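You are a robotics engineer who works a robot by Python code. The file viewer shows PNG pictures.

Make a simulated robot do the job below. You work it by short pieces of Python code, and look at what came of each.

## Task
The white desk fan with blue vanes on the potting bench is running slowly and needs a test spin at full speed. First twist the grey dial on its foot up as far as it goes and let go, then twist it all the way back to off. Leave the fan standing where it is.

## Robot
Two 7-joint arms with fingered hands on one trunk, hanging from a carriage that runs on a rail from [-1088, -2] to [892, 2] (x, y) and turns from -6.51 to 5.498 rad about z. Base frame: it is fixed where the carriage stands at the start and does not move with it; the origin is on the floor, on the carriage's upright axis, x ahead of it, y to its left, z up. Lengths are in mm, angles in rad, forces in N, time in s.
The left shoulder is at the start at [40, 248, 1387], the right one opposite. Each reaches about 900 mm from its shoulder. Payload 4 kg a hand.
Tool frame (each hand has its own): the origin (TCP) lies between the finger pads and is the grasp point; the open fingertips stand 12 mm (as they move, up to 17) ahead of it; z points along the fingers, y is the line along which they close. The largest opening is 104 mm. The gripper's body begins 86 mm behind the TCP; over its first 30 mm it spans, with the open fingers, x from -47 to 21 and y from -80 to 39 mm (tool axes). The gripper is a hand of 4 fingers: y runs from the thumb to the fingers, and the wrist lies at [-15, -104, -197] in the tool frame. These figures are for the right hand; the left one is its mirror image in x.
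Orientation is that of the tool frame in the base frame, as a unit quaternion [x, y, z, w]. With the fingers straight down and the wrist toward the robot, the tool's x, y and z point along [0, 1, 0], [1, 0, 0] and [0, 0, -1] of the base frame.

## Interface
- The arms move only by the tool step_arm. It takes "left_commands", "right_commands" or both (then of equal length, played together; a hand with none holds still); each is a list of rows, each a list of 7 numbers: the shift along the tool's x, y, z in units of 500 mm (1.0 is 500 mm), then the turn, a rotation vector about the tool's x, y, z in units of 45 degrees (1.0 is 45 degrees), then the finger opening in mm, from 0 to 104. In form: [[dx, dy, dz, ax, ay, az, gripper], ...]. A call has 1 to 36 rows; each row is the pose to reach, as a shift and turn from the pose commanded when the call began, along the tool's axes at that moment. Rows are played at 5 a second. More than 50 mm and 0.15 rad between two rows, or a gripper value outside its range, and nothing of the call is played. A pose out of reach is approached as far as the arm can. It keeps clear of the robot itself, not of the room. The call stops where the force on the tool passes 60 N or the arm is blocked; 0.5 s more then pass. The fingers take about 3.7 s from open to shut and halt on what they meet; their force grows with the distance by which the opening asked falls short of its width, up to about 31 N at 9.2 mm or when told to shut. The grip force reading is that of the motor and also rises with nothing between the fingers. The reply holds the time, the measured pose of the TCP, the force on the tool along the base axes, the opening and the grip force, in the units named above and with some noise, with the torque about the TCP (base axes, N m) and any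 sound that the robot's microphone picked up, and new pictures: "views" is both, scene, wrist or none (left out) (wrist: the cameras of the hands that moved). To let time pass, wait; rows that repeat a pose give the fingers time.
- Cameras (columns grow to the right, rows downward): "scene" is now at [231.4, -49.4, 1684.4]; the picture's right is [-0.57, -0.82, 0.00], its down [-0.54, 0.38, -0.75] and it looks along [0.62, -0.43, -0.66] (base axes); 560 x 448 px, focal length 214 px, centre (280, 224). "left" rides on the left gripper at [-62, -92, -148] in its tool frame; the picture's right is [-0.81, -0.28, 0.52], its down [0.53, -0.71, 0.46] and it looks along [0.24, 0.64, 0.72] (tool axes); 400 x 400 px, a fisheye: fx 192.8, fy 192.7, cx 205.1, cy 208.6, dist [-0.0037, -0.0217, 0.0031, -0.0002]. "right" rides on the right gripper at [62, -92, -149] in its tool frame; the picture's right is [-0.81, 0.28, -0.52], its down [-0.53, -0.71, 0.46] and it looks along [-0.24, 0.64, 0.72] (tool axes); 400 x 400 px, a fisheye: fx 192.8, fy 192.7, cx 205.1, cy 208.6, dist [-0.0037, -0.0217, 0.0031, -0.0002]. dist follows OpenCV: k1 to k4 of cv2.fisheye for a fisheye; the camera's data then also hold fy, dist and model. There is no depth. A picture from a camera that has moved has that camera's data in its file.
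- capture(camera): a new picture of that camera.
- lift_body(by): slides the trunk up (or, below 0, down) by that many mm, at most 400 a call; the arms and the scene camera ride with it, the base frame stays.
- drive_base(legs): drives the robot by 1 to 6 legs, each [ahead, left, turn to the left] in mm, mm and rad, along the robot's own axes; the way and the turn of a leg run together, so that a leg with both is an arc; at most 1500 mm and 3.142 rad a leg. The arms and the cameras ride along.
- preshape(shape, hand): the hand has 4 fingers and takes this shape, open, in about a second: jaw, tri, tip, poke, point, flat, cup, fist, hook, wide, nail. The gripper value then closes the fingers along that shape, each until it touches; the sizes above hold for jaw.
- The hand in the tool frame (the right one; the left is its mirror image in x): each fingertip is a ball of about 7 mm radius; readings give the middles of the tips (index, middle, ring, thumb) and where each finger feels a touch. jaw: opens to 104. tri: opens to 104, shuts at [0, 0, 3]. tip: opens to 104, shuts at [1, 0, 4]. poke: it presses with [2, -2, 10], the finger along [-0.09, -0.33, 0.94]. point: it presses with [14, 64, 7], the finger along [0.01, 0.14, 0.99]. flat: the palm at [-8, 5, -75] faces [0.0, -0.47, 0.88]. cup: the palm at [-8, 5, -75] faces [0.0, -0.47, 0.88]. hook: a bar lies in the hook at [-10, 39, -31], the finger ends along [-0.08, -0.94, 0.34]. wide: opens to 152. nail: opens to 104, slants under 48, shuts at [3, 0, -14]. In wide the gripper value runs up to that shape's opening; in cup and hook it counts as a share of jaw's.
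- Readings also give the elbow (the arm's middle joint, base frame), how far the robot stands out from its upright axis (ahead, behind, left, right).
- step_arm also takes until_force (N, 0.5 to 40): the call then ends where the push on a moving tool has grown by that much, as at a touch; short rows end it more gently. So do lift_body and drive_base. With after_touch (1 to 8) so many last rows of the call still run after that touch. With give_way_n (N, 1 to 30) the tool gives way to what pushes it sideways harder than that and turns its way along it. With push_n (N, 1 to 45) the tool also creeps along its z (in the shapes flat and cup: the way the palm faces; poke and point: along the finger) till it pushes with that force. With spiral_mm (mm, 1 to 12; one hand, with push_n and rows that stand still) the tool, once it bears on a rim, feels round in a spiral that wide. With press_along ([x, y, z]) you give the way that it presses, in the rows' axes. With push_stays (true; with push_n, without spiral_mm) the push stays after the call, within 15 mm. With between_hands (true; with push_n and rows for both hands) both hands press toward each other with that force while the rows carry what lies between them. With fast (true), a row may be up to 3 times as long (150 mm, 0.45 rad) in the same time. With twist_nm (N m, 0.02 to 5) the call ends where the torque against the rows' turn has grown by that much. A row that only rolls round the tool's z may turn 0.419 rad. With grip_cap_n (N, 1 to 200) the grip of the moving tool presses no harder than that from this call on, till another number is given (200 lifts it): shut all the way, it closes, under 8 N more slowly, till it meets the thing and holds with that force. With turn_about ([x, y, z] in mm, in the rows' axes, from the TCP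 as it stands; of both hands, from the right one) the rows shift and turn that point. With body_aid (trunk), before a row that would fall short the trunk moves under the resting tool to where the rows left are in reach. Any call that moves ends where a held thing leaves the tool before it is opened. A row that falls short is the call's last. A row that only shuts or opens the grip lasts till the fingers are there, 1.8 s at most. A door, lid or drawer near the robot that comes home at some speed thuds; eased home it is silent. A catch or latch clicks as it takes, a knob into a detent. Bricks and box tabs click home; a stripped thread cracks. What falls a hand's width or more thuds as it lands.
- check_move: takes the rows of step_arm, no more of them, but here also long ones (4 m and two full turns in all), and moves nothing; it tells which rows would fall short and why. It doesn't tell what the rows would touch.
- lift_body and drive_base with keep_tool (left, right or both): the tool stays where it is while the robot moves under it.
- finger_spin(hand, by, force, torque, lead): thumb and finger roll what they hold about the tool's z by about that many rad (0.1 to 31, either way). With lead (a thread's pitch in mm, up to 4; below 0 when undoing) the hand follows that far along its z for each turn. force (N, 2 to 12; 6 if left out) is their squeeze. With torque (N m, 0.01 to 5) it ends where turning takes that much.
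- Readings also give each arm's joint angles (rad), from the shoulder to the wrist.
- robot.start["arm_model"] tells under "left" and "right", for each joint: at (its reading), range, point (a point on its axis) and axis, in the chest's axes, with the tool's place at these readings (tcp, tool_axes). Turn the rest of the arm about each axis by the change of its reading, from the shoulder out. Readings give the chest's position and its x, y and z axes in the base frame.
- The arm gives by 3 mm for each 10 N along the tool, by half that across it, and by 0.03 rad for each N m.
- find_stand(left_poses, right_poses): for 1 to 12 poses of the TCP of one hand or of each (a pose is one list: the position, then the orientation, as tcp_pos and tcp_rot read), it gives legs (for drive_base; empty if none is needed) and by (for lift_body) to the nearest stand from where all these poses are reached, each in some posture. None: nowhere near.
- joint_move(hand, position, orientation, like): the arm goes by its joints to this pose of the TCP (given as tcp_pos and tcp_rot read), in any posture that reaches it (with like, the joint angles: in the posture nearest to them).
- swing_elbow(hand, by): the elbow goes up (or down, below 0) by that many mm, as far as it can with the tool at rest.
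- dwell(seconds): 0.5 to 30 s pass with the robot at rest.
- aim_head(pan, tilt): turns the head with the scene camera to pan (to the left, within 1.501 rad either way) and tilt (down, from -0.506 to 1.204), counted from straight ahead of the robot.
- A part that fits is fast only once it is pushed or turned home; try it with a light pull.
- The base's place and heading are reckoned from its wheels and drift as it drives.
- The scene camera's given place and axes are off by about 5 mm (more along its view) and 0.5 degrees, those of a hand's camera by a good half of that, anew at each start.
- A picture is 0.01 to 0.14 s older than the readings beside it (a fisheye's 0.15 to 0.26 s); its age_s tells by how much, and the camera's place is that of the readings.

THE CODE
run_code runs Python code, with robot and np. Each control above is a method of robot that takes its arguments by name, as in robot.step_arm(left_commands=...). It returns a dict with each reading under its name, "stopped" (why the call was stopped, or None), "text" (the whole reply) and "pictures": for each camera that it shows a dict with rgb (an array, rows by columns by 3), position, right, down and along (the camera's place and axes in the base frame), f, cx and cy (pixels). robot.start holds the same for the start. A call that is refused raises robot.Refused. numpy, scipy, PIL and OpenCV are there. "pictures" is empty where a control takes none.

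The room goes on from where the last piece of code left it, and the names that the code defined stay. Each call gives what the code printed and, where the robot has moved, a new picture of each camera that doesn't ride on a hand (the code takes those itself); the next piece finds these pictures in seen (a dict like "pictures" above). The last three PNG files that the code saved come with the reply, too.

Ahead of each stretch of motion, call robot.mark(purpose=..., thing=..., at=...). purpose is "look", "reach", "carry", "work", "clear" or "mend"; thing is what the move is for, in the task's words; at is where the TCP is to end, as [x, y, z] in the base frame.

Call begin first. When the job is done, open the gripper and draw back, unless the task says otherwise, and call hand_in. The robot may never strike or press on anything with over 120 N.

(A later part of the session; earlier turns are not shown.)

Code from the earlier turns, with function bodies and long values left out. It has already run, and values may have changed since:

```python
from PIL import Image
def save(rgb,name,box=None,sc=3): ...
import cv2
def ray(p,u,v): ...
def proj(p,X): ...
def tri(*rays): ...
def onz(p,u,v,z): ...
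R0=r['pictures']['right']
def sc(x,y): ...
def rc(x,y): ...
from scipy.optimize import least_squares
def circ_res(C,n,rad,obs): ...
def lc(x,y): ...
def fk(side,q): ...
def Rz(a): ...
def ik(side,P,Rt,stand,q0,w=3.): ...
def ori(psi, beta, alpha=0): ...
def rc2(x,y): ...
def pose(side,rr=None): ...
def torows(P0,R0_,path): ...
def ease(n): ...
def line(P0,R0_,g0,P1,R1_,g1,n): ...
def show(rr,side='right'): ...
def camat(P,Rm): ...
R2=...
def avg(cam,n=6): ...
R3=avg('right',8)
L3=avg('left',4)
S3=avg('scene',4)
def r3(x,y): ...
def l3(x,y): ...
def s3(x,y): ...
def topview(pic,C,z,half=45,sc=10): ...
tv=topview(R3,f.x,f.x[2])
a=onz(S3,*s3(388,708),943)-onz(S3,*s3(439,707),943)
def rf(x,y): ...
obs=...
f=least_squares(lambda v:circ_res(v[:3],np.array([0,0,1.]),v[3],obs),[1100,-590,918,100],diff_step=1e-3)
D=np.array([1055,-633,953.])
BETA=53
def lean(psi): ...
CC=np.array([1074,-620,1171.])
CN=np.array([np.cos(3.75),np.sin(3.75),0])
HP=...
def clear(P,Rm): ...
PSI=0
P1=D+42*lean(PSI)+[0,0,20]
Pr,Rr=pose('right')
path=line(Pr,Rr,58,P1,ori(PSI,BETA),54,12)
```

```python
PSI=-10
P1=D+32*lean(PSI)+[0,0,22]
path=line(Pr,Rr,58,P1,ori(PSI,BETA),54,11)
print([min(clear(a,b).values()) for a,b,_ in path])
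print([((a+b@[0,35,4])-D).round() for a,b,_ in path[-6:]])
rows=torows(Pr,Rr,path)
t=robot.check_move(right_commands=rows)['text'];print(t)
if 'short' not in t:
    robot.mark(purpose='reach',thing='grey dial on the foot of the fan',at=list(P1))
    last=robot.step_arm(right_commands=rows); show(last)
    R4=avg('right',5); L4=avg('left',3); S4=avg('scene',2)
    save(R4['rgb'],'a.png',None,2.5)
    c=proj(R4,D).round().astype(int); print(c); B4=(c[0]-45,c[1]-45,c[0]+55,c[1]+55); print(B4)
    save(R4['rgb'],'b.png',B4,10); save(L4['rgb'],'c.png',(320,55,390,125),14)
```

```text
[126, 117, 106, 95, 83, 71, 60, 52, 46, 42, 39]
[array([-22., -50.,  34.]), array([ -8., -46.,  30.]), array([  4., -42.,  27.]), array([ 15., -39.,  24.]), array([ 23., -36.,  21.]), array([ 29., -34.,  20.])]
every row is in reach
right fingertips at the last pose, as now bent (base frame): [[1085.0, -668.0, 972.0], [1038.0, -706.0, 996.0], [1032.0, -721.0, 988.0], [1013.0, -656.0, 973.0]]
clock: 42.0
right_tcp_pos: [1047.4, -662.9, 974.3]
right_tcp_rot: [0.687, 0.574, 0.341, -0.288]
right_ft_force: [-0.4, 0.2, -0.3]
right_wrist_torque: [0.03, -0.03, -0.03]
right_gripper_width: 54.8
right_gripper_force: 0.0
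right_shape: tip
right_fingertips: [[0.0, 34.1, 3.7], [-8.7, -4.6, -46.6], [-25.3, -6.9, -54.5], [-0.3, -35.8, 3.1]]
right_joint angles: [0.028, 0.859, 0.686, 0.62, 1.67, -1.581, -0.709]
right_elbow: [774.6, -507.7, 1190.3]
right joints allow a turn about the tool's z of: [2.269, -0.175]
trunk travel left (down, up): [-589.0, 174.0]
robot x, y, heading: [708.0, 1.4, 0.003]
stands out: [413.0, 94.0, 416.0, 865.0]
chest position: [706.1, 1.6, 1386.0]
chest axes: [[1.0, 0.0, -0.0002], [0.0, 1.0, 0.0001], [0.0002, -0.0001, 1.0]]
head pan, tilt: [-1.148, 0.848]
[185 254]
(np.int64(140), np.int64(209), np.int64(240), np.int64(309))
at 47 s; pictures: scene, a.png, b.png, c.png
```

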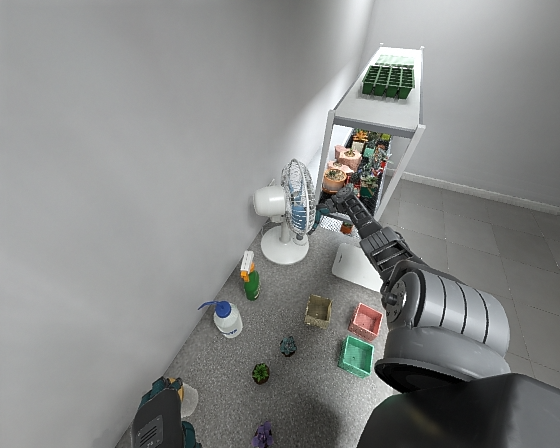

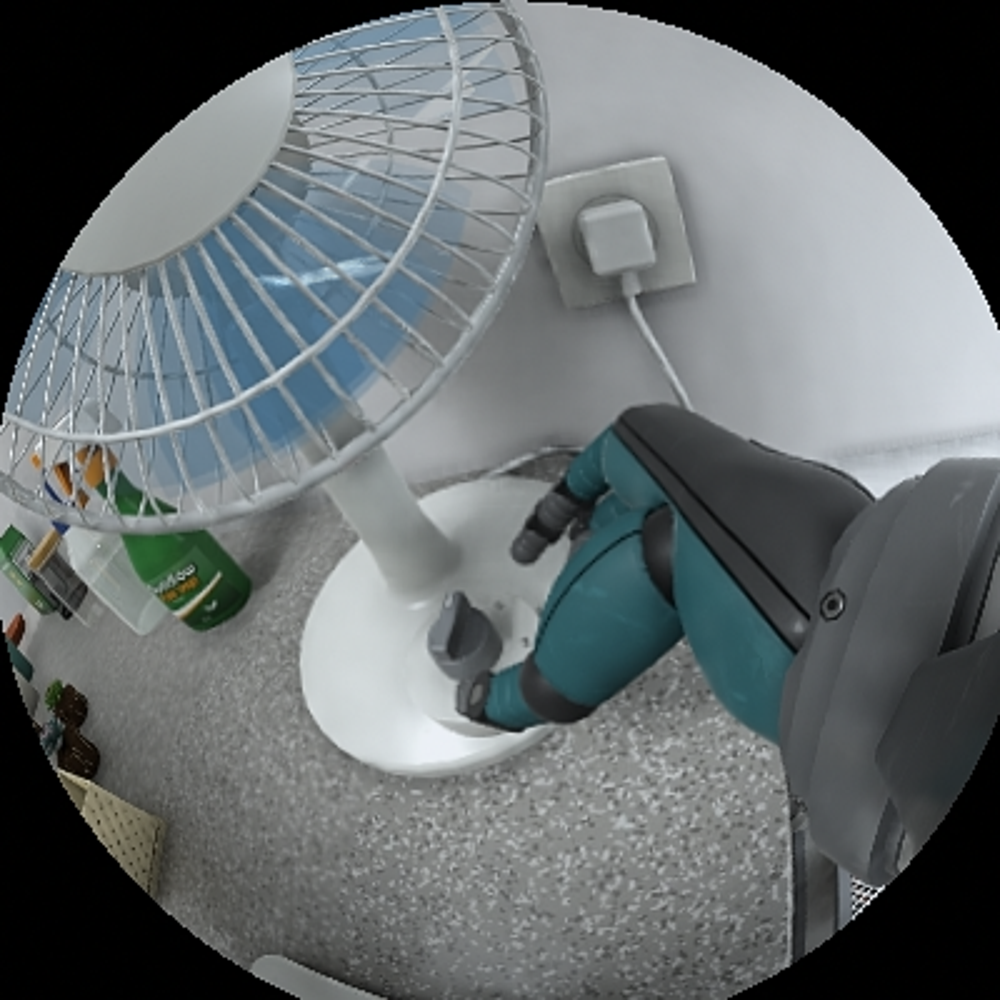

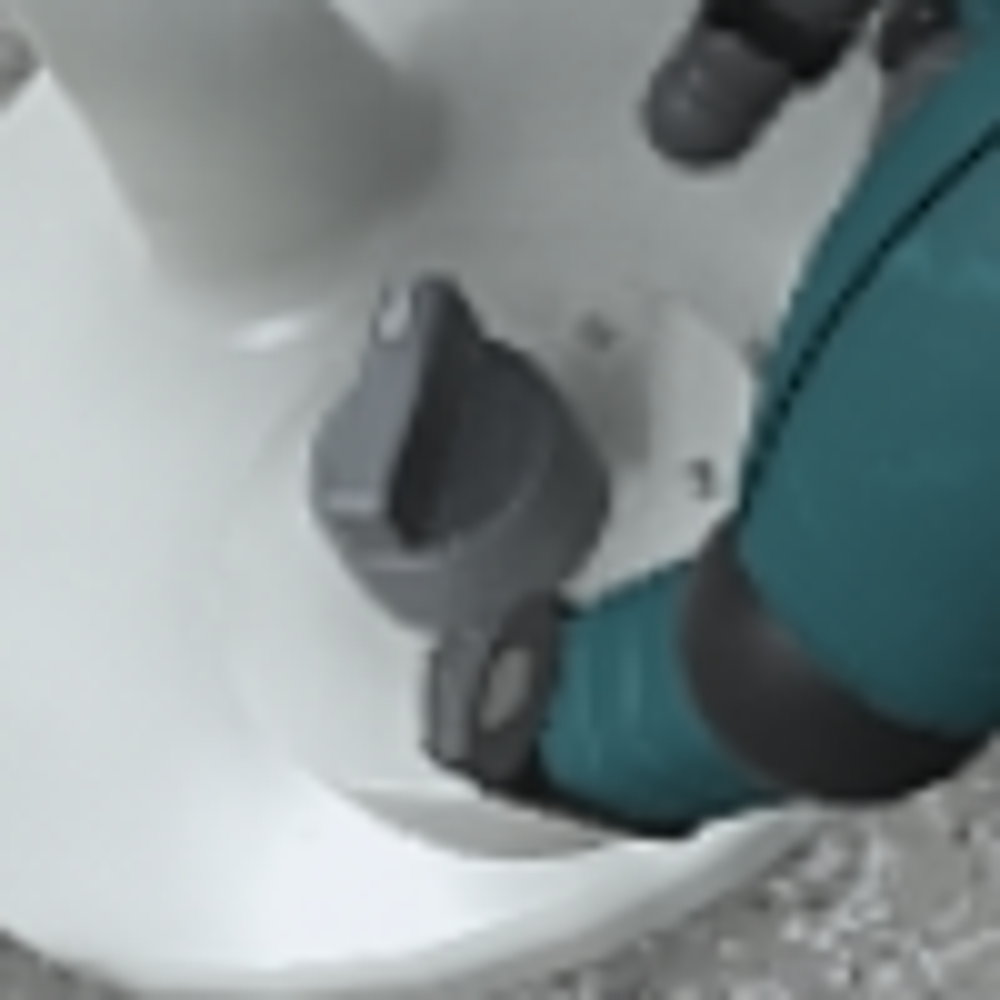

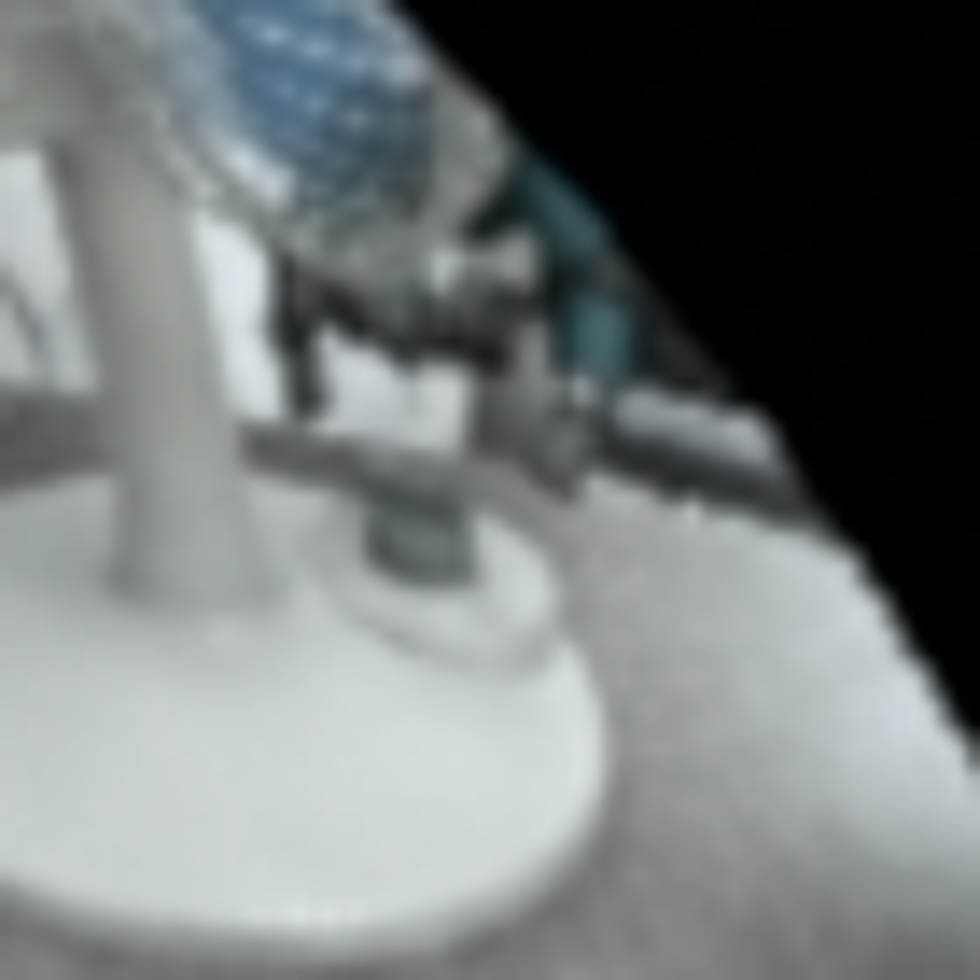

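```python
def r4(x,y): return (140+x/10-.5,209+y/10-.5)
def l4(x,y): return (320+x/14-.5,55+y/14-.5)
print('pointer',tri(ray(R3,*r3(308,272)),ray(R4,*r4(396,315))))
print('mark3',tri(ray(R3,*r3(660,378)),ray(R4,*r4(703,478))))
print('ridge near end',tri(ray(R3,*r3(340,455)),ray(R4,*r4(357,503))))
Pr,Rr=pose('right')
print('tips in L',proj(L4,Pr+Rr@[0,34.1,3.7]),l4(305,398),proj(L4,Pr+Rr@[0,-35.8,3.1]),l4(555,475))
# silhouette fit of cylinder + ridge
def model(v):
    x,y,z,rad,h,h2,w,az,ln=v; t=np.linspace(0,2*np.pi,73)
    c=np.stack([x+rad*np.cos(t),y+rad*np.sin(t),0*t+z],1)
    u=np.array([np.cos(az),np.sin(az),0]);n_=np.array([-u[1],u[0],0])
    b=np.array([[x,y,z+hh]+s1*ln*u+s2*w/2*n_ for hh in(h,h+h2) for s1,s2 in((1,1),(1,-1),(-1,-1),(-1,1))])
    return c,c+[0,0,h],b
def overlay(pic,v,name,half=30,sc=16):
    c0=proj(pic,[v[0],v[1],v[2]+10]).round().astype(int); x0,y0=c0-half
    im=cv2.resize(pic['rgb'][y0:y0+2*half,x0:x0+2*half],None,fx=sc,fy=sc,interpolation=cv2.INTER_CUBIC)
    a,b,c=model(v)
    for P in(a,b,c[:4],c[4:]):
        cv2.polylines(im,[((proj(pic,P)-[x0,y0]+.5)*sc).astype(np.int32)],True,(255,0,0),1)
    Image.fromarray(im).save(name)
def mask(pic,v,x0,y0,n,ss=8):
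    a,b,c=model(v); m=np.zeros((n*ss,n*ss),np.uint8)
    for P in(np.vstack([a,b]),c):
        q=((proj(pic,P)-[x0,y0]+.5)*ss-.5)
        cv2.fillConvexPoly(m,cv2.convexHull((q*16).astype(np.int32)),255,cv2.LINE_8,4)
    return cv2.resize(m.astype(np.float32)/255,(n,n),interpolation=cv2.INTER_AREA)
data=[]
for pic,(x0,y0,n_) in((R3,(146,211,32)),(R4,(166,232,44))):
    g=pic['rgb'][y0:y0+n_,x0:x0+n_].astype(float); m=np.clip((140-g[...,1])/30,0,1); W=np.ones_like(m)
    if pic is R4: W[34:,15:]=0; W[:22,33:]=0
    data.append((pic,x0,y0,n_,m,W))
def res(v): return np.concatenate([((mask(pc,v,x0,y0,n_)-m)*W).ravel() for pc,x0,y0,n_,m,W in data])
from scipy.optimize import minimize
v0=np.array([1056,-634,943,15.3,14,10,7,-0.08,15]); sc_=np.array([1,1,1,1,1,1,1,.05,1])
o=minimize(lambda d:(res(v0+d*sc_)**2).sum(),np.zeros(9),method='Powell',options=dict(xtol=.02,ftol=1e-4)); V=v0+o.x*sc_; print(V.round(2),o.fun)
overlay(R3,V,'a.png');overlay(R4,V,'b.png');overlay(L4,V,'c.png',20,20)
for nm,q in(('2',(597,330)),('3',(703,478))):
    a=onz(R4,*r4(*q),V[2])-V[:3]; print(nm,a,np.degrees(np.arctan2(a[1],a[0])))
```

```text
pointer (array([1056.1, -636.4,  977.9]), [0.8, 0.8])
mark3 (array([1051.4, -660.7,  949.6]), [0.6, 0.6])
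ridge near end (array([1037.9, -632.5,  971.1]), [0.8, 0.8])
tips in L [342.74584677  83.61056789] (341.2857142857143, 82.92857142857143) [360.40603139  88.65856876] (359.14285714285717, 88.42857142857143)
[ 1.05368e+03 -6.33630e+02  9.44910e+02  1.57600e+01  1.29500e+01
  9.46000e+00  5.33000e+00 -4.00000e-02  1.54900e+01] 95.45556640625
2 [ 2.28245951e+01 -1.00725816e+01 -1.33008139e-02] -23.812052229048163
3 [ 3.24595149e-01 -2.56725816e+01 -1.33008139e-02] -89.27561078822583
at 47 s; pictures: a.png, b.png, c.png
```

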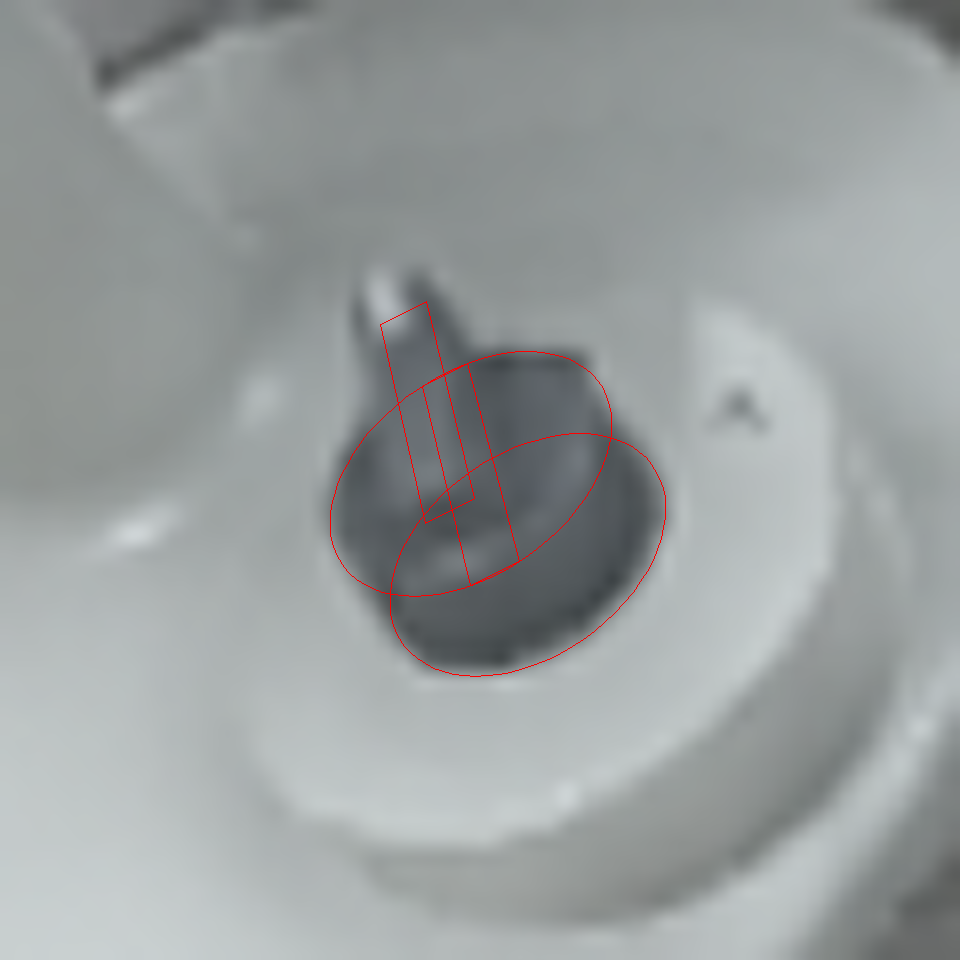

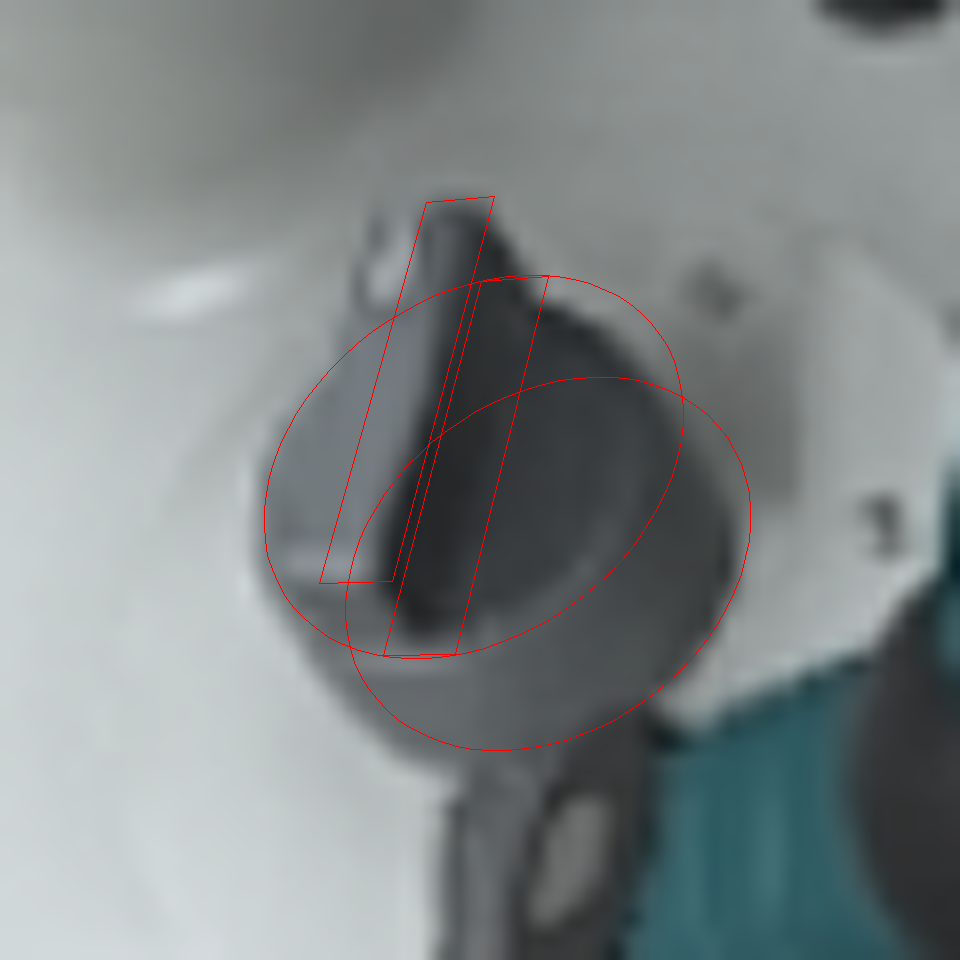

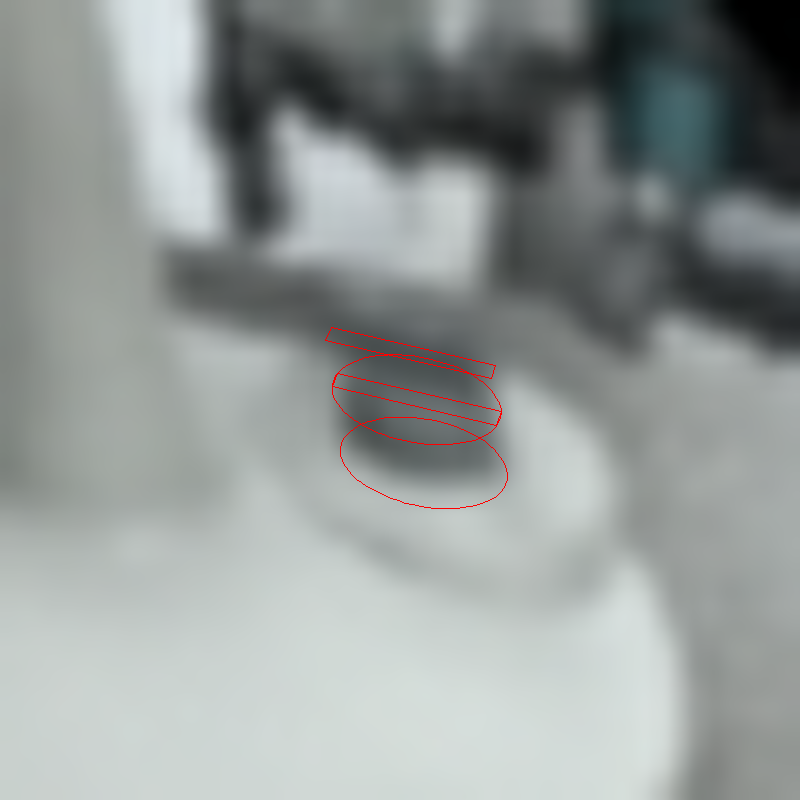

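```python
def frame(tx,ty):
    n=np.array([tx,ty,1.]);n/=np.linalg.norm(n); a=np.cross([0,1,0],n);a/=np.linalg.norm(a); return a,np.cross(n,a),n
def cres(pic,pts,C,n,rad):
    a=np.cross([0,1,0],n);a/=np.linalg.norm(a);b=np.cross(n,a)
    t=np.linspace(0,2*np.pi,361)[:,None]; q=proj(pic,C+rad*(np.cos(t)*a+np.sin(t)*b)); out=[]
    for pt in pts:
        i=min(np.argmin(np.linalg.norm(q-np.array(pt),axis=1)),359); d=q[i+1]-q[i]; d/=np.linalg.norm(d); e=np.array(pt)-q[i]
        out.append(d[0]*e[1]-d[1]*e[0])
    return np.array(out)
E={'base':[(R4,[r4(*q) for q in [(608,490),(600,535),(575,572),(430,630),(392,612)]]),(R3,[r3(*q) for q in [(585,480),(560,550),(500,607),(420,638),(350,635)]])],
'top':[(R4,[r4(*q) for q in [(375,565),(420,567),(470,545),(520,500),(550,450),(550,400),(520,358),(485,340),(311,475),(320,430),(345,395)]]),(R3,[r3(*q) for q in [(250,470),(270,415),(330,545),(400,530),(470,485),(510,410),(505,335),(440,320)]])],
'boss':[(R4,[r4(*q) for q in [(690,315),(742,370),(340,788),(420,797),(225,660),(222,560),(250,470)]]),(R3,[r3(*q) for q in [(640,268),(720,330),(755,430),(745,540),(680,650),(560,740),(400,812),(290,810),(200,760)]])]}
PT=[(R3,r3(660,378),0),(R4,r4(703,478),0),(R3,r3(308,272),1),(R4,r4(396,315),1)]
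def rs(v,tilt=True):
    C=v[:3]; a,b,n=frame(*(v[3:5] if tilt else (0,0))); rb,rt,h,rbo=v[5:9]; o=[]
    for k,CC_,rad in(('base',C,rb),('top',C+h*n,rt),('boss',C,rbo)):
        for pic,pts in E[k]: o+=list(cres(pic,pts,CC_,n,rad)*(0.6 if k=='boss' else 1))
    P=[C+v[9]*a+v[10]*b,C+v[11]*a+v[12]*b+v[13]*n]
    for pic,pt,i in PT: o+=list(proj(pic,P[i])-pt)
    return np.array(o)
for tl in(False,True):
    f=least_squares(rs,[1050,-634,948,0,0,15,14,13,34,0,-26,10,0,25],args=(tl,)); print(tl,np.round(f.x,2).tolist(),np.sqrt(np.mean(f.fun**2)))
VV=f.x; a_,b_,n_=frame(*VV[3:5]); print('tilt',np.degrees(np.arccos(n_[2])),np.degrees(np.arctan2(n_[1],n_[0])))
print('sd',np.sqrt(np.diag(np.linalg.inv(f.jac.T@f.jac))*np.mean(f.fun**2)).round(2))
def onpl(pic,uv,C,n):
    o,d=ray(pic,*uv); return o+d*((C-o)@n)/(d@n)
for nm,q in(('2',(597,330)),('3',(703,478))):
    a=onpl(R4,r4(*q),VV[:3],n_)-VV[:3]; print(nm,np.linalg.norm(a),np.degrees(np.arctan2(a@b_,a@a_)))
def ov(pic,name,half=45,sc=11,off=(0,0),gain=None):
    C=VV[:3];c0=proj(pic,C+8*n_).round().astype(int); x0,y0=c0-half
    im=cv2.resize(pic['rgb'][y0:y0+2*half,x0:x0+2*half],None,fx=sc,fy=sc,interpolation=cv2.INTER_CUBIC)
    t=np.linspace(0,2*np.pi,49)[:,None]
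    for CC_,rad in((C,VV[5]),(C+VV[7]*n_,VV[6]),(C,VV[8])):
        for q in (proj(pic,CC_+rad*(np.cos(t)*a_+np.sin(t)*b_))+off-[x0,y0]+.5)*sc: cv2.circle(im,tuple(int(z) for z in q),1,(255,0,0),-1)
    Image.fromarray(im).save(name)
ov(R3,'a.png',30,16);ov(R4,'b.png');ov(L4,'c.png',20,20,(-1.35,-.45))
```

```text
False [1048.95, -634.83, 948.19, 6397.52, -1070.5, 14.76, 14.42, 14.66, 34.12, 3.32, -25.6, 7.09, -1.66, 29.47] 0.27547943682512577
True [1049.0, -634.88, 948.25, -0.01, 0.01, 14.8, 14.42, 14.61, 34.11, 3.1, -25.63, 7.2, -1.78, 29.36] 0.2733230499111132
tilt 0.4515818951517812 134.73273457733794
sd [0.31 0.2  0.38 0.01 0.01 0.2  0.14 0.31 0.2  0.45 0.3  0.92 0.6  0.95]
2 26.86887995402164 -23.223140497742797
3 26.015386809202575 -84.00404733090942
at 47 s; pictures: a.png, b.png, c.png
```

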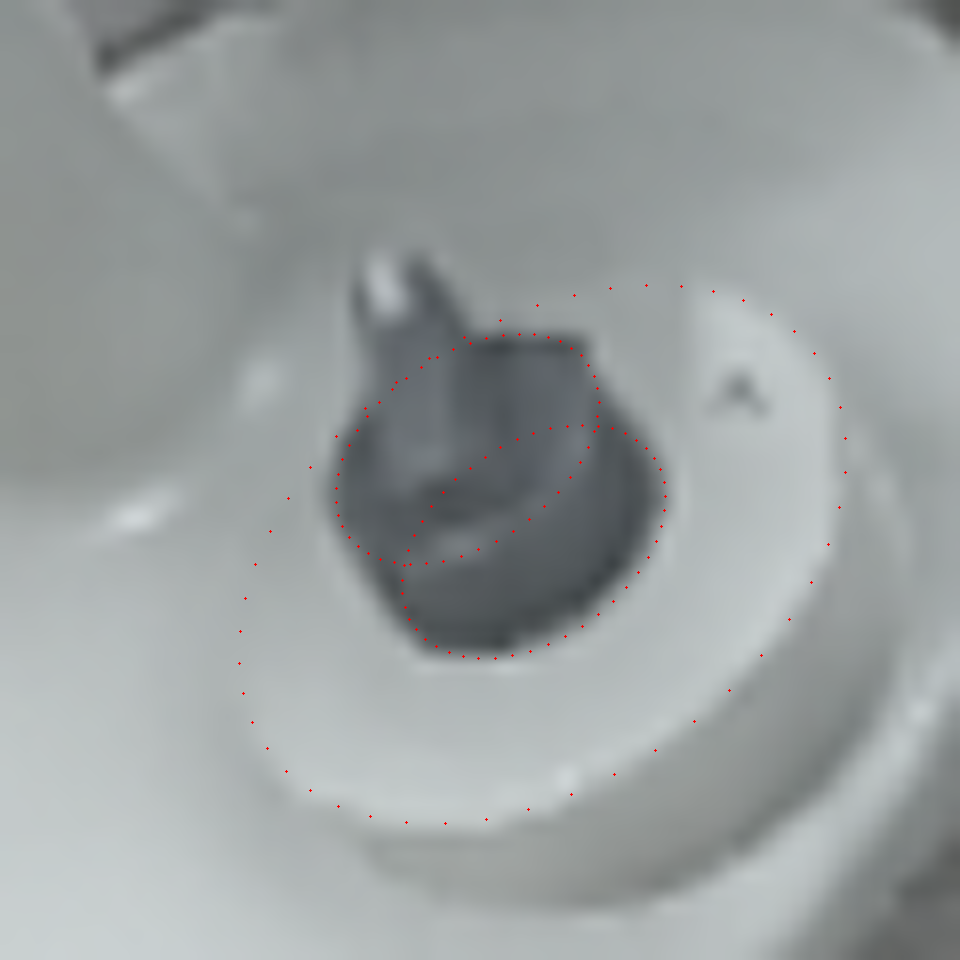

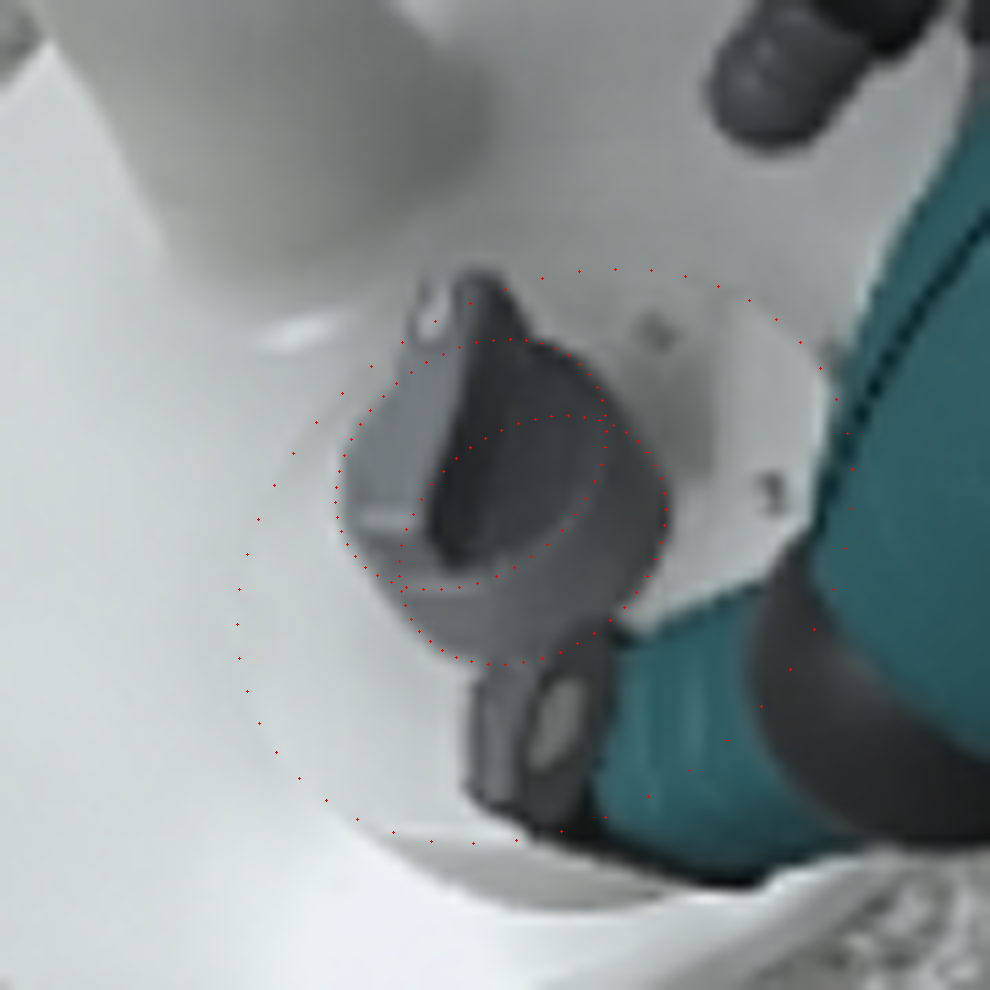

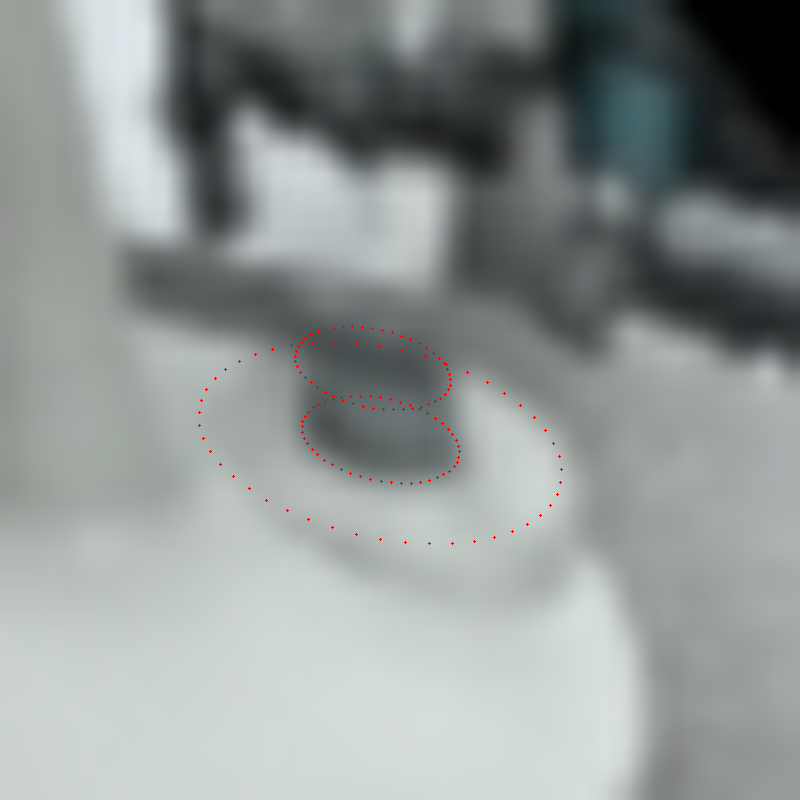

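```python
def topv(pic,C,z,half=40,sc=10,up=35):
    g=(np.arange(2*half*sc)-half*sc)/sc; u=np.array([np.cos(np.radians(up)),np.sin(np.radians(up))]); l=np.array([-u[1],u[0]])
    XY=np.array(C[:2])-g[:,None,None]*u-g[None,:,None]*l
    q=proj(pic,np.c_[XY.reshape(-1,2),np.full(g.size**2,z)]).astype(np.float32).reshape(g.size,g.size,2)
    return cv2.remap(pic['rgb'],q[...,0].copy(),q[...,1].copy(),cv2.INTER_CUBIC)
Image.fromarray(np.hstack([topv(R4,VV,948.2,sc=8),np.clip(topv(R4,VV,975,sc=8)*1.5,0,255).astype(np.uint8)])).save('a.png')
rim=[(R3,[rf(*q) for q in [(330,115),(375,185),(390,280),(378,360),(335,440),(270,500),(200,530),(120,533),(50,505),(5,465)]]),(R4,[rf(*q) for q in [(530,40),(548,130),(535,235),(490,325),(420,405),(330,478),(240,520),(150,533),(60,520)]])]
ring=[(R3,[rf(*q) for q in [(300,125),(345,190),(363,270),(345,340),(290,398),(200,428),(120,420),(60,375),(43,320)]]),(R4,[rf(*q) for q in [(447,30),(459,120),(440,205),(390,278),(310,355),(220,410),(130,435),(50,432)]])]
def rs2(v):
    n=np.array([np.cos(v[3])*np.cos(v[4]),np.sin(v[3])*np.cos(v[4]),np.sin(v[4])])
    return np.concatenate([cres(pc,pts,v[:3],n,v[5]) for pc,pts in rim]+[cres(pc,pts,v[:3]+v[6]*n,n,v[7]) for pc,pts in ring])
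f=least_squares(rs2,[1074,-620,1171,3.75,0,131,28,100]); print(np.round(f.x,2).tolist(),f.fun.std())
CC=f.x[:3]; CN=np.array([np.cos(f.x[3])*np.cos(f.x[4]),np.sin(f.x[3])*np.cos(f.x[4]),np.sin(f.x[4])])
print('model profile at ring',48*np.sqrt(1-(f.x[7]/134)**2.6))
Q=np.array([1048.8,-634.9,958.7])
def gp(psi,beta,Qq=None): 
    Rm=ori(psi,beta); return (Q if Qq is None else Qq)-Rm@[0,-0.7,3.5],Rm
for be in(53,57,60):
  for ps in (15,0,-70,-80,-90): print(be,ps,clear(*gp(ps,be)))
for q in((410,362),(490,370)):
    o,d=ray(L4,*(np.array(l4(*q))+[1.35,.45]))
    print([(o+d*(y-o[1])/d[1]).round() for y in(-690,-705,-720)])
for ps in(-5,0,3):
    print(ps,robot.check_move(right_commands=torows(Pr,Rr,line(Pr,Rr,54,*gp(ps,55),54,5)))['text'])
```

```text
[1072.69, -620.84, 1174.37, 3.77, 0.02, 132.87, 29.86, 86.09] 0.9817385949086811
model profile at ring 39.682778122650845
53 15 {'knuckle': 30, 'back': 26, 'back2': 27, 'side': 59, 'cam': 82, 'wrist': 90}
53 0 {'knuckle': 32, 'back': 33, 'back2': 40, 'side': 68, 'cam': 88, 'wrist': 105}
53 -70 {'knuckle': 70, 'back': 72, 'back2': 83, 'side': 67, 'cam': 38, 'wrist': 79}
53 -80 {'knuckle': 74, 'back': 73, 'back2': 83, 'side': 61, 'cam': 23, 'wrist': 66}
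53 -90 {'knuckle': 77, 'back': 74, 'back2': 81, 'side': 53, 'cam': 9, 'wrist': 52}
57 15 {'knuckle': 35, 'back': 32, 'back2': 35, 'side': 64, 'cam': 87, 'wrist': 97}
57 0 {'knuckle': 37, 'back': 39, 'back2': 48, 'side': 74, 'cam': 95, 'wrist': 113}
57 -70 {'knuckle': 75, 'back': 78, 'back2': 91, 'side': 75, 'cam': 49, 'wrist': 90}
57 -80 {'knuckle': 79, 'back': 79, 'back2': 91, 'side': 68, 'cam': 35, 'wrist': 77}
57 -90 {'knuckle': 81, 'back': 80, 'back2': 88, 'side': 61, 'cam': 20, 'wrist': 63}
60 15 {'knuckle': 38, 'back': 36, 'back2': 41, 'side': 68, 'cam': 91, 'wrist': 103}
60 0 {'knuckle': 41, 'back': 43, 'back2': 54, 'side': 79, 'cam': 100, 'wrist': 118}
60 -70 {'knuckle': 79, 'back': 82, 'back2': 96, 'side': 80, 'cam': 57, 'wrist': 97}
60 -80 {'knuckle': 82, 'back': 84, 'back2': 96, 'side': 74, 'cam': 43, 'wrist': 84}
60 -90 {'knuckle': 85, 'back': 84, 'back2': 94, 'side': 67, 'cam': 29, 'wrist': 71}
[array([1055., -690.,  978.]), array([1058., -705.,  970.]), array([1060., -720.,  963.])]
[array([1032., -690.,  980.]), array([1034., -705.,  973.]), array([1037., -720.,  965.])]
-5 every row is in reach
right fingertips at the last pose, as now bent (base frame): [[1085.0, -639.0, 959.0], [1043.0, -682.0, 981.0], [1039.0, -698.0, 972.0], [1015.0, -634.0, 960.0]]
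0 every row is in reach
right fingertips at the last pose, as now bent (base frame): [[1085.0, -636.0, 959.0], [1047.0, -683.0, 981.0], [1044.0, -699.0, 972.0], [1015.0, -637.0, 960.0]]
3 right hand would fall short: row 4, 5 (row 4: the arm is stretched; short by 6.0 mm and 0.052 rad; the last pose is in reach with the trunk moved by -150.0 mm; with body_aid the robot looks for a place from which the rows are in reach)
right fingertips at the last pose, as now bent (base frame): [[1085.0, -634.0, 959.0], [1050.0, -683.0, 981.0], [1047.0, -699.0, 973.0], [1015.0, -639.0, 960.0]]
at 50 s; pictures: scene, a.png
```

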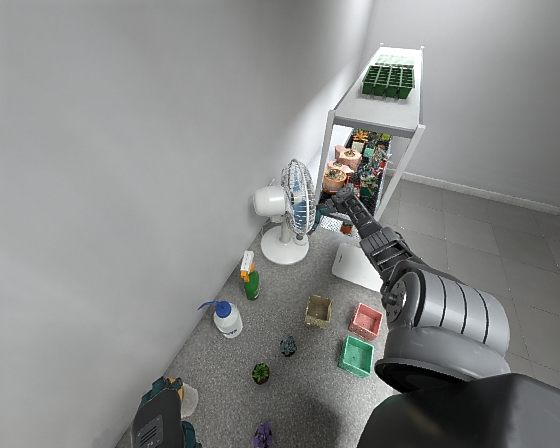

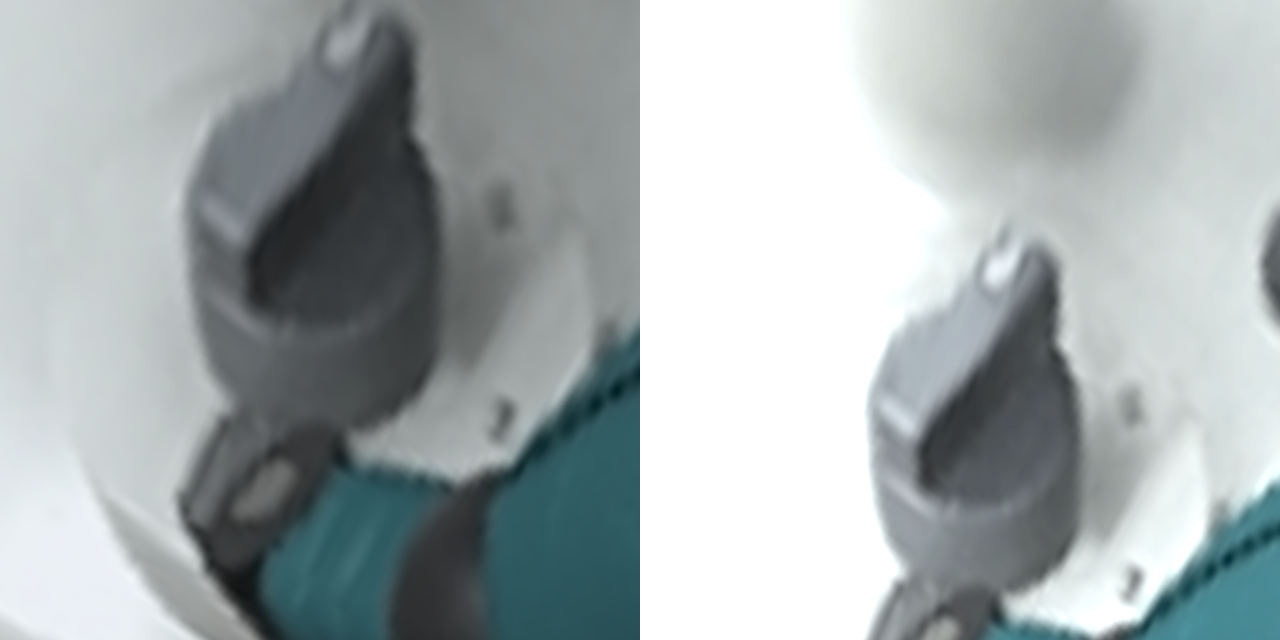

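```python
BETA=56; PSI=-7
Pr,Rr=pose('right'); P,Rm=gp(PSI,BETA)
robot.mark(purpose='reach',thing='grey dial on the foot of the fan',at=list(P))
last=robot.step_arm(right_commands=torows(Pr,Rr,line(Pr,Rr,54,P,Rm,44,7)),until_force=5); show(last)
def tips(rr=None):
    rr=rr or last; P_,R_=pose('right',rr); t=np.array(rr['right_fingertips'])[[0,3]]@R_.T+P_
    print('tips',t.round(1).tolist(),'mid',t.mean(0).round(1).tolist(),'psi',round(np.degrees(np.arctan2(R_[1,1],R_[0,1])),1))
tips()
R5=robot.capture(camera='right')['pictures']['right']; ov(R5,'a.png')
L5=robot.capture(camera='left')['pictures']['left']; save(L5['rgb'],'b.png',(320,55,390,125),12)
```

```text
clock: 52.5
right_tcp_pos: [1050.4, -638.2, 961.5]
right_tcp_rot: [0.663, 0.585, 0.35, -0.31]
right_ft_force: [-1.1, 0.7, -0.5]
right_wrist_torque: [0.0, 0.0, -0.01]
right_gripper_width: 42.7
right_gripper_force: 0.0
right_shape: tip
right_fingertips: [[0.1, 29.0, 3.8], [-9.3, -3.7, -47.8], [-25.3, -6.9, -54.5], [0.3, -29.7, 3.2]]
right_joint angles: [0.058, 0.827, 0.658, 0.599, 1.672, -1.62, -0.731]
right_elbow: [782.2, -500.0, 1186.4]
right joints allow a turn about the tool's z of: [2.443, 0.0]
trunk travel left (down, up): [-589.0, 174.0]
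robot x, y, heading: [708.0, 1.4, 0.003]
stands out: [413.0, 94.0, 416.0, 852.0]
chest position: [706.2, 1.6, 1386.0]
chest axes: [[1.0, 0.0, -0.0001], [0.0, 1.0, 0.0001], [0.0001, -0.0001, 1.0]]
head pan, tilt: [-1.148, 0.848]
tips [[1079.6, -638.6, 959.4], [1021.3, -631.7, 960.0]] mid [1050.4, -635.2, 959.7] psi -7.1
at 54 s; pictures: scene, a.png, b.png
```

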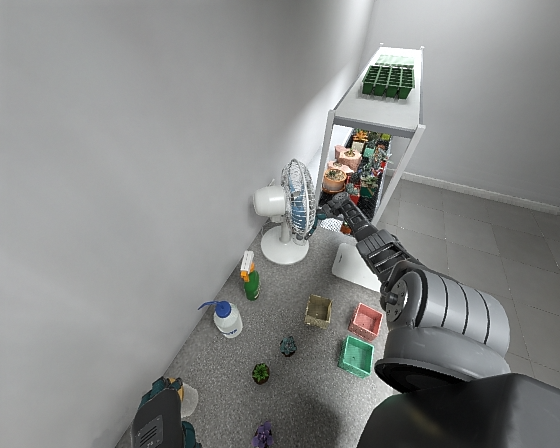

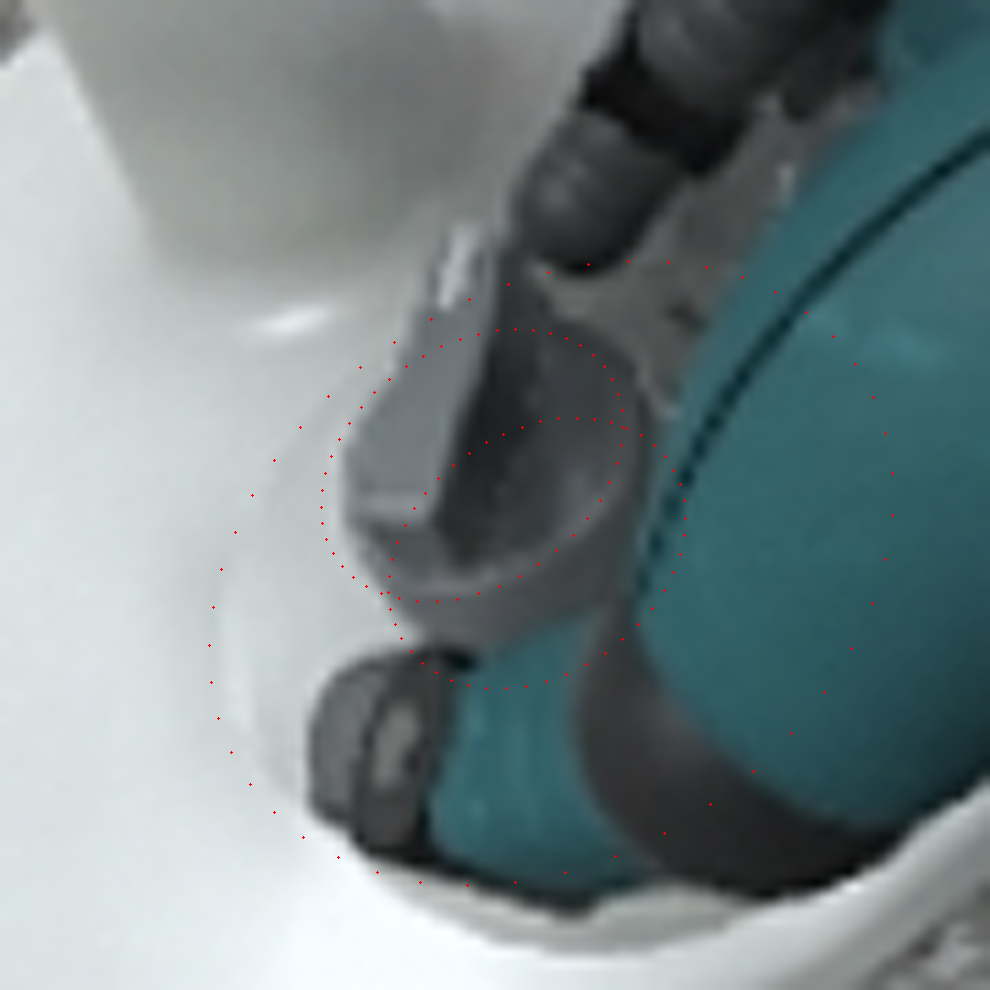

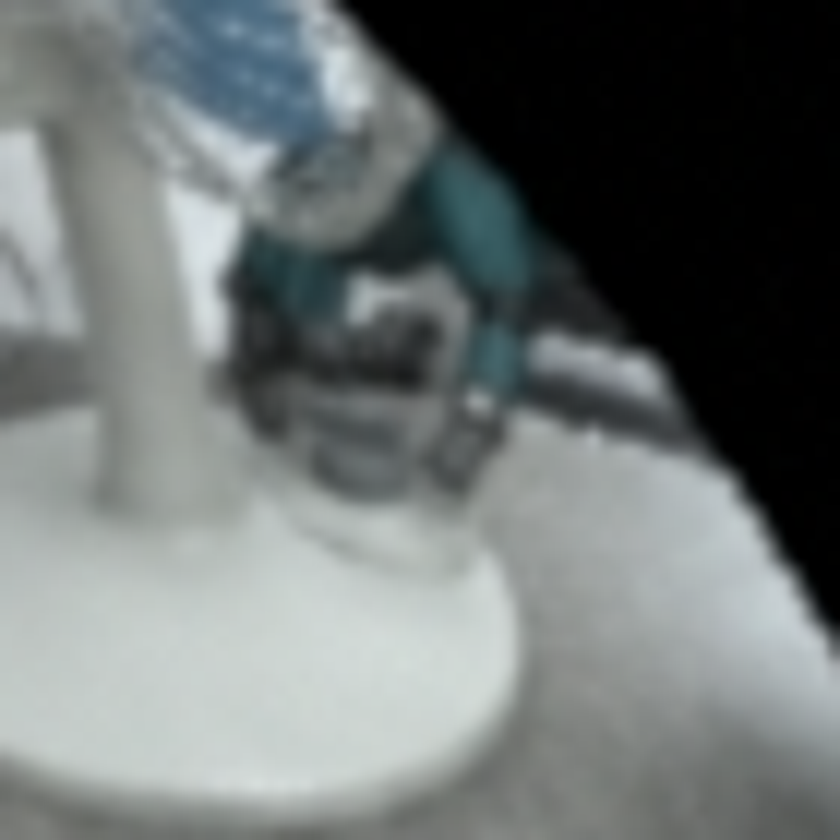

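```python
R5=avg('right',6); ov(R5,'a.png'); print(R5['position'])
save(R5['rgb'],'b.png',(170,205,240,275),14)
Pr,Rr=pose('right'); print(Rr.T@(R5['position']-Pr))
print([proj(R5,Pr+Rr@np.array(t)) for t in np.array(last['right_fingertips'])[[0,3]]])
```

```text
[ 948.4 -715.8 1097.1]
[  61.49766592  -91.82924088 -150.32813312]
[array([207.96357384, 224.36755501]), array([190.69624689, 273.39124386])]
at 59 s; pictures: a.png, b.png
```

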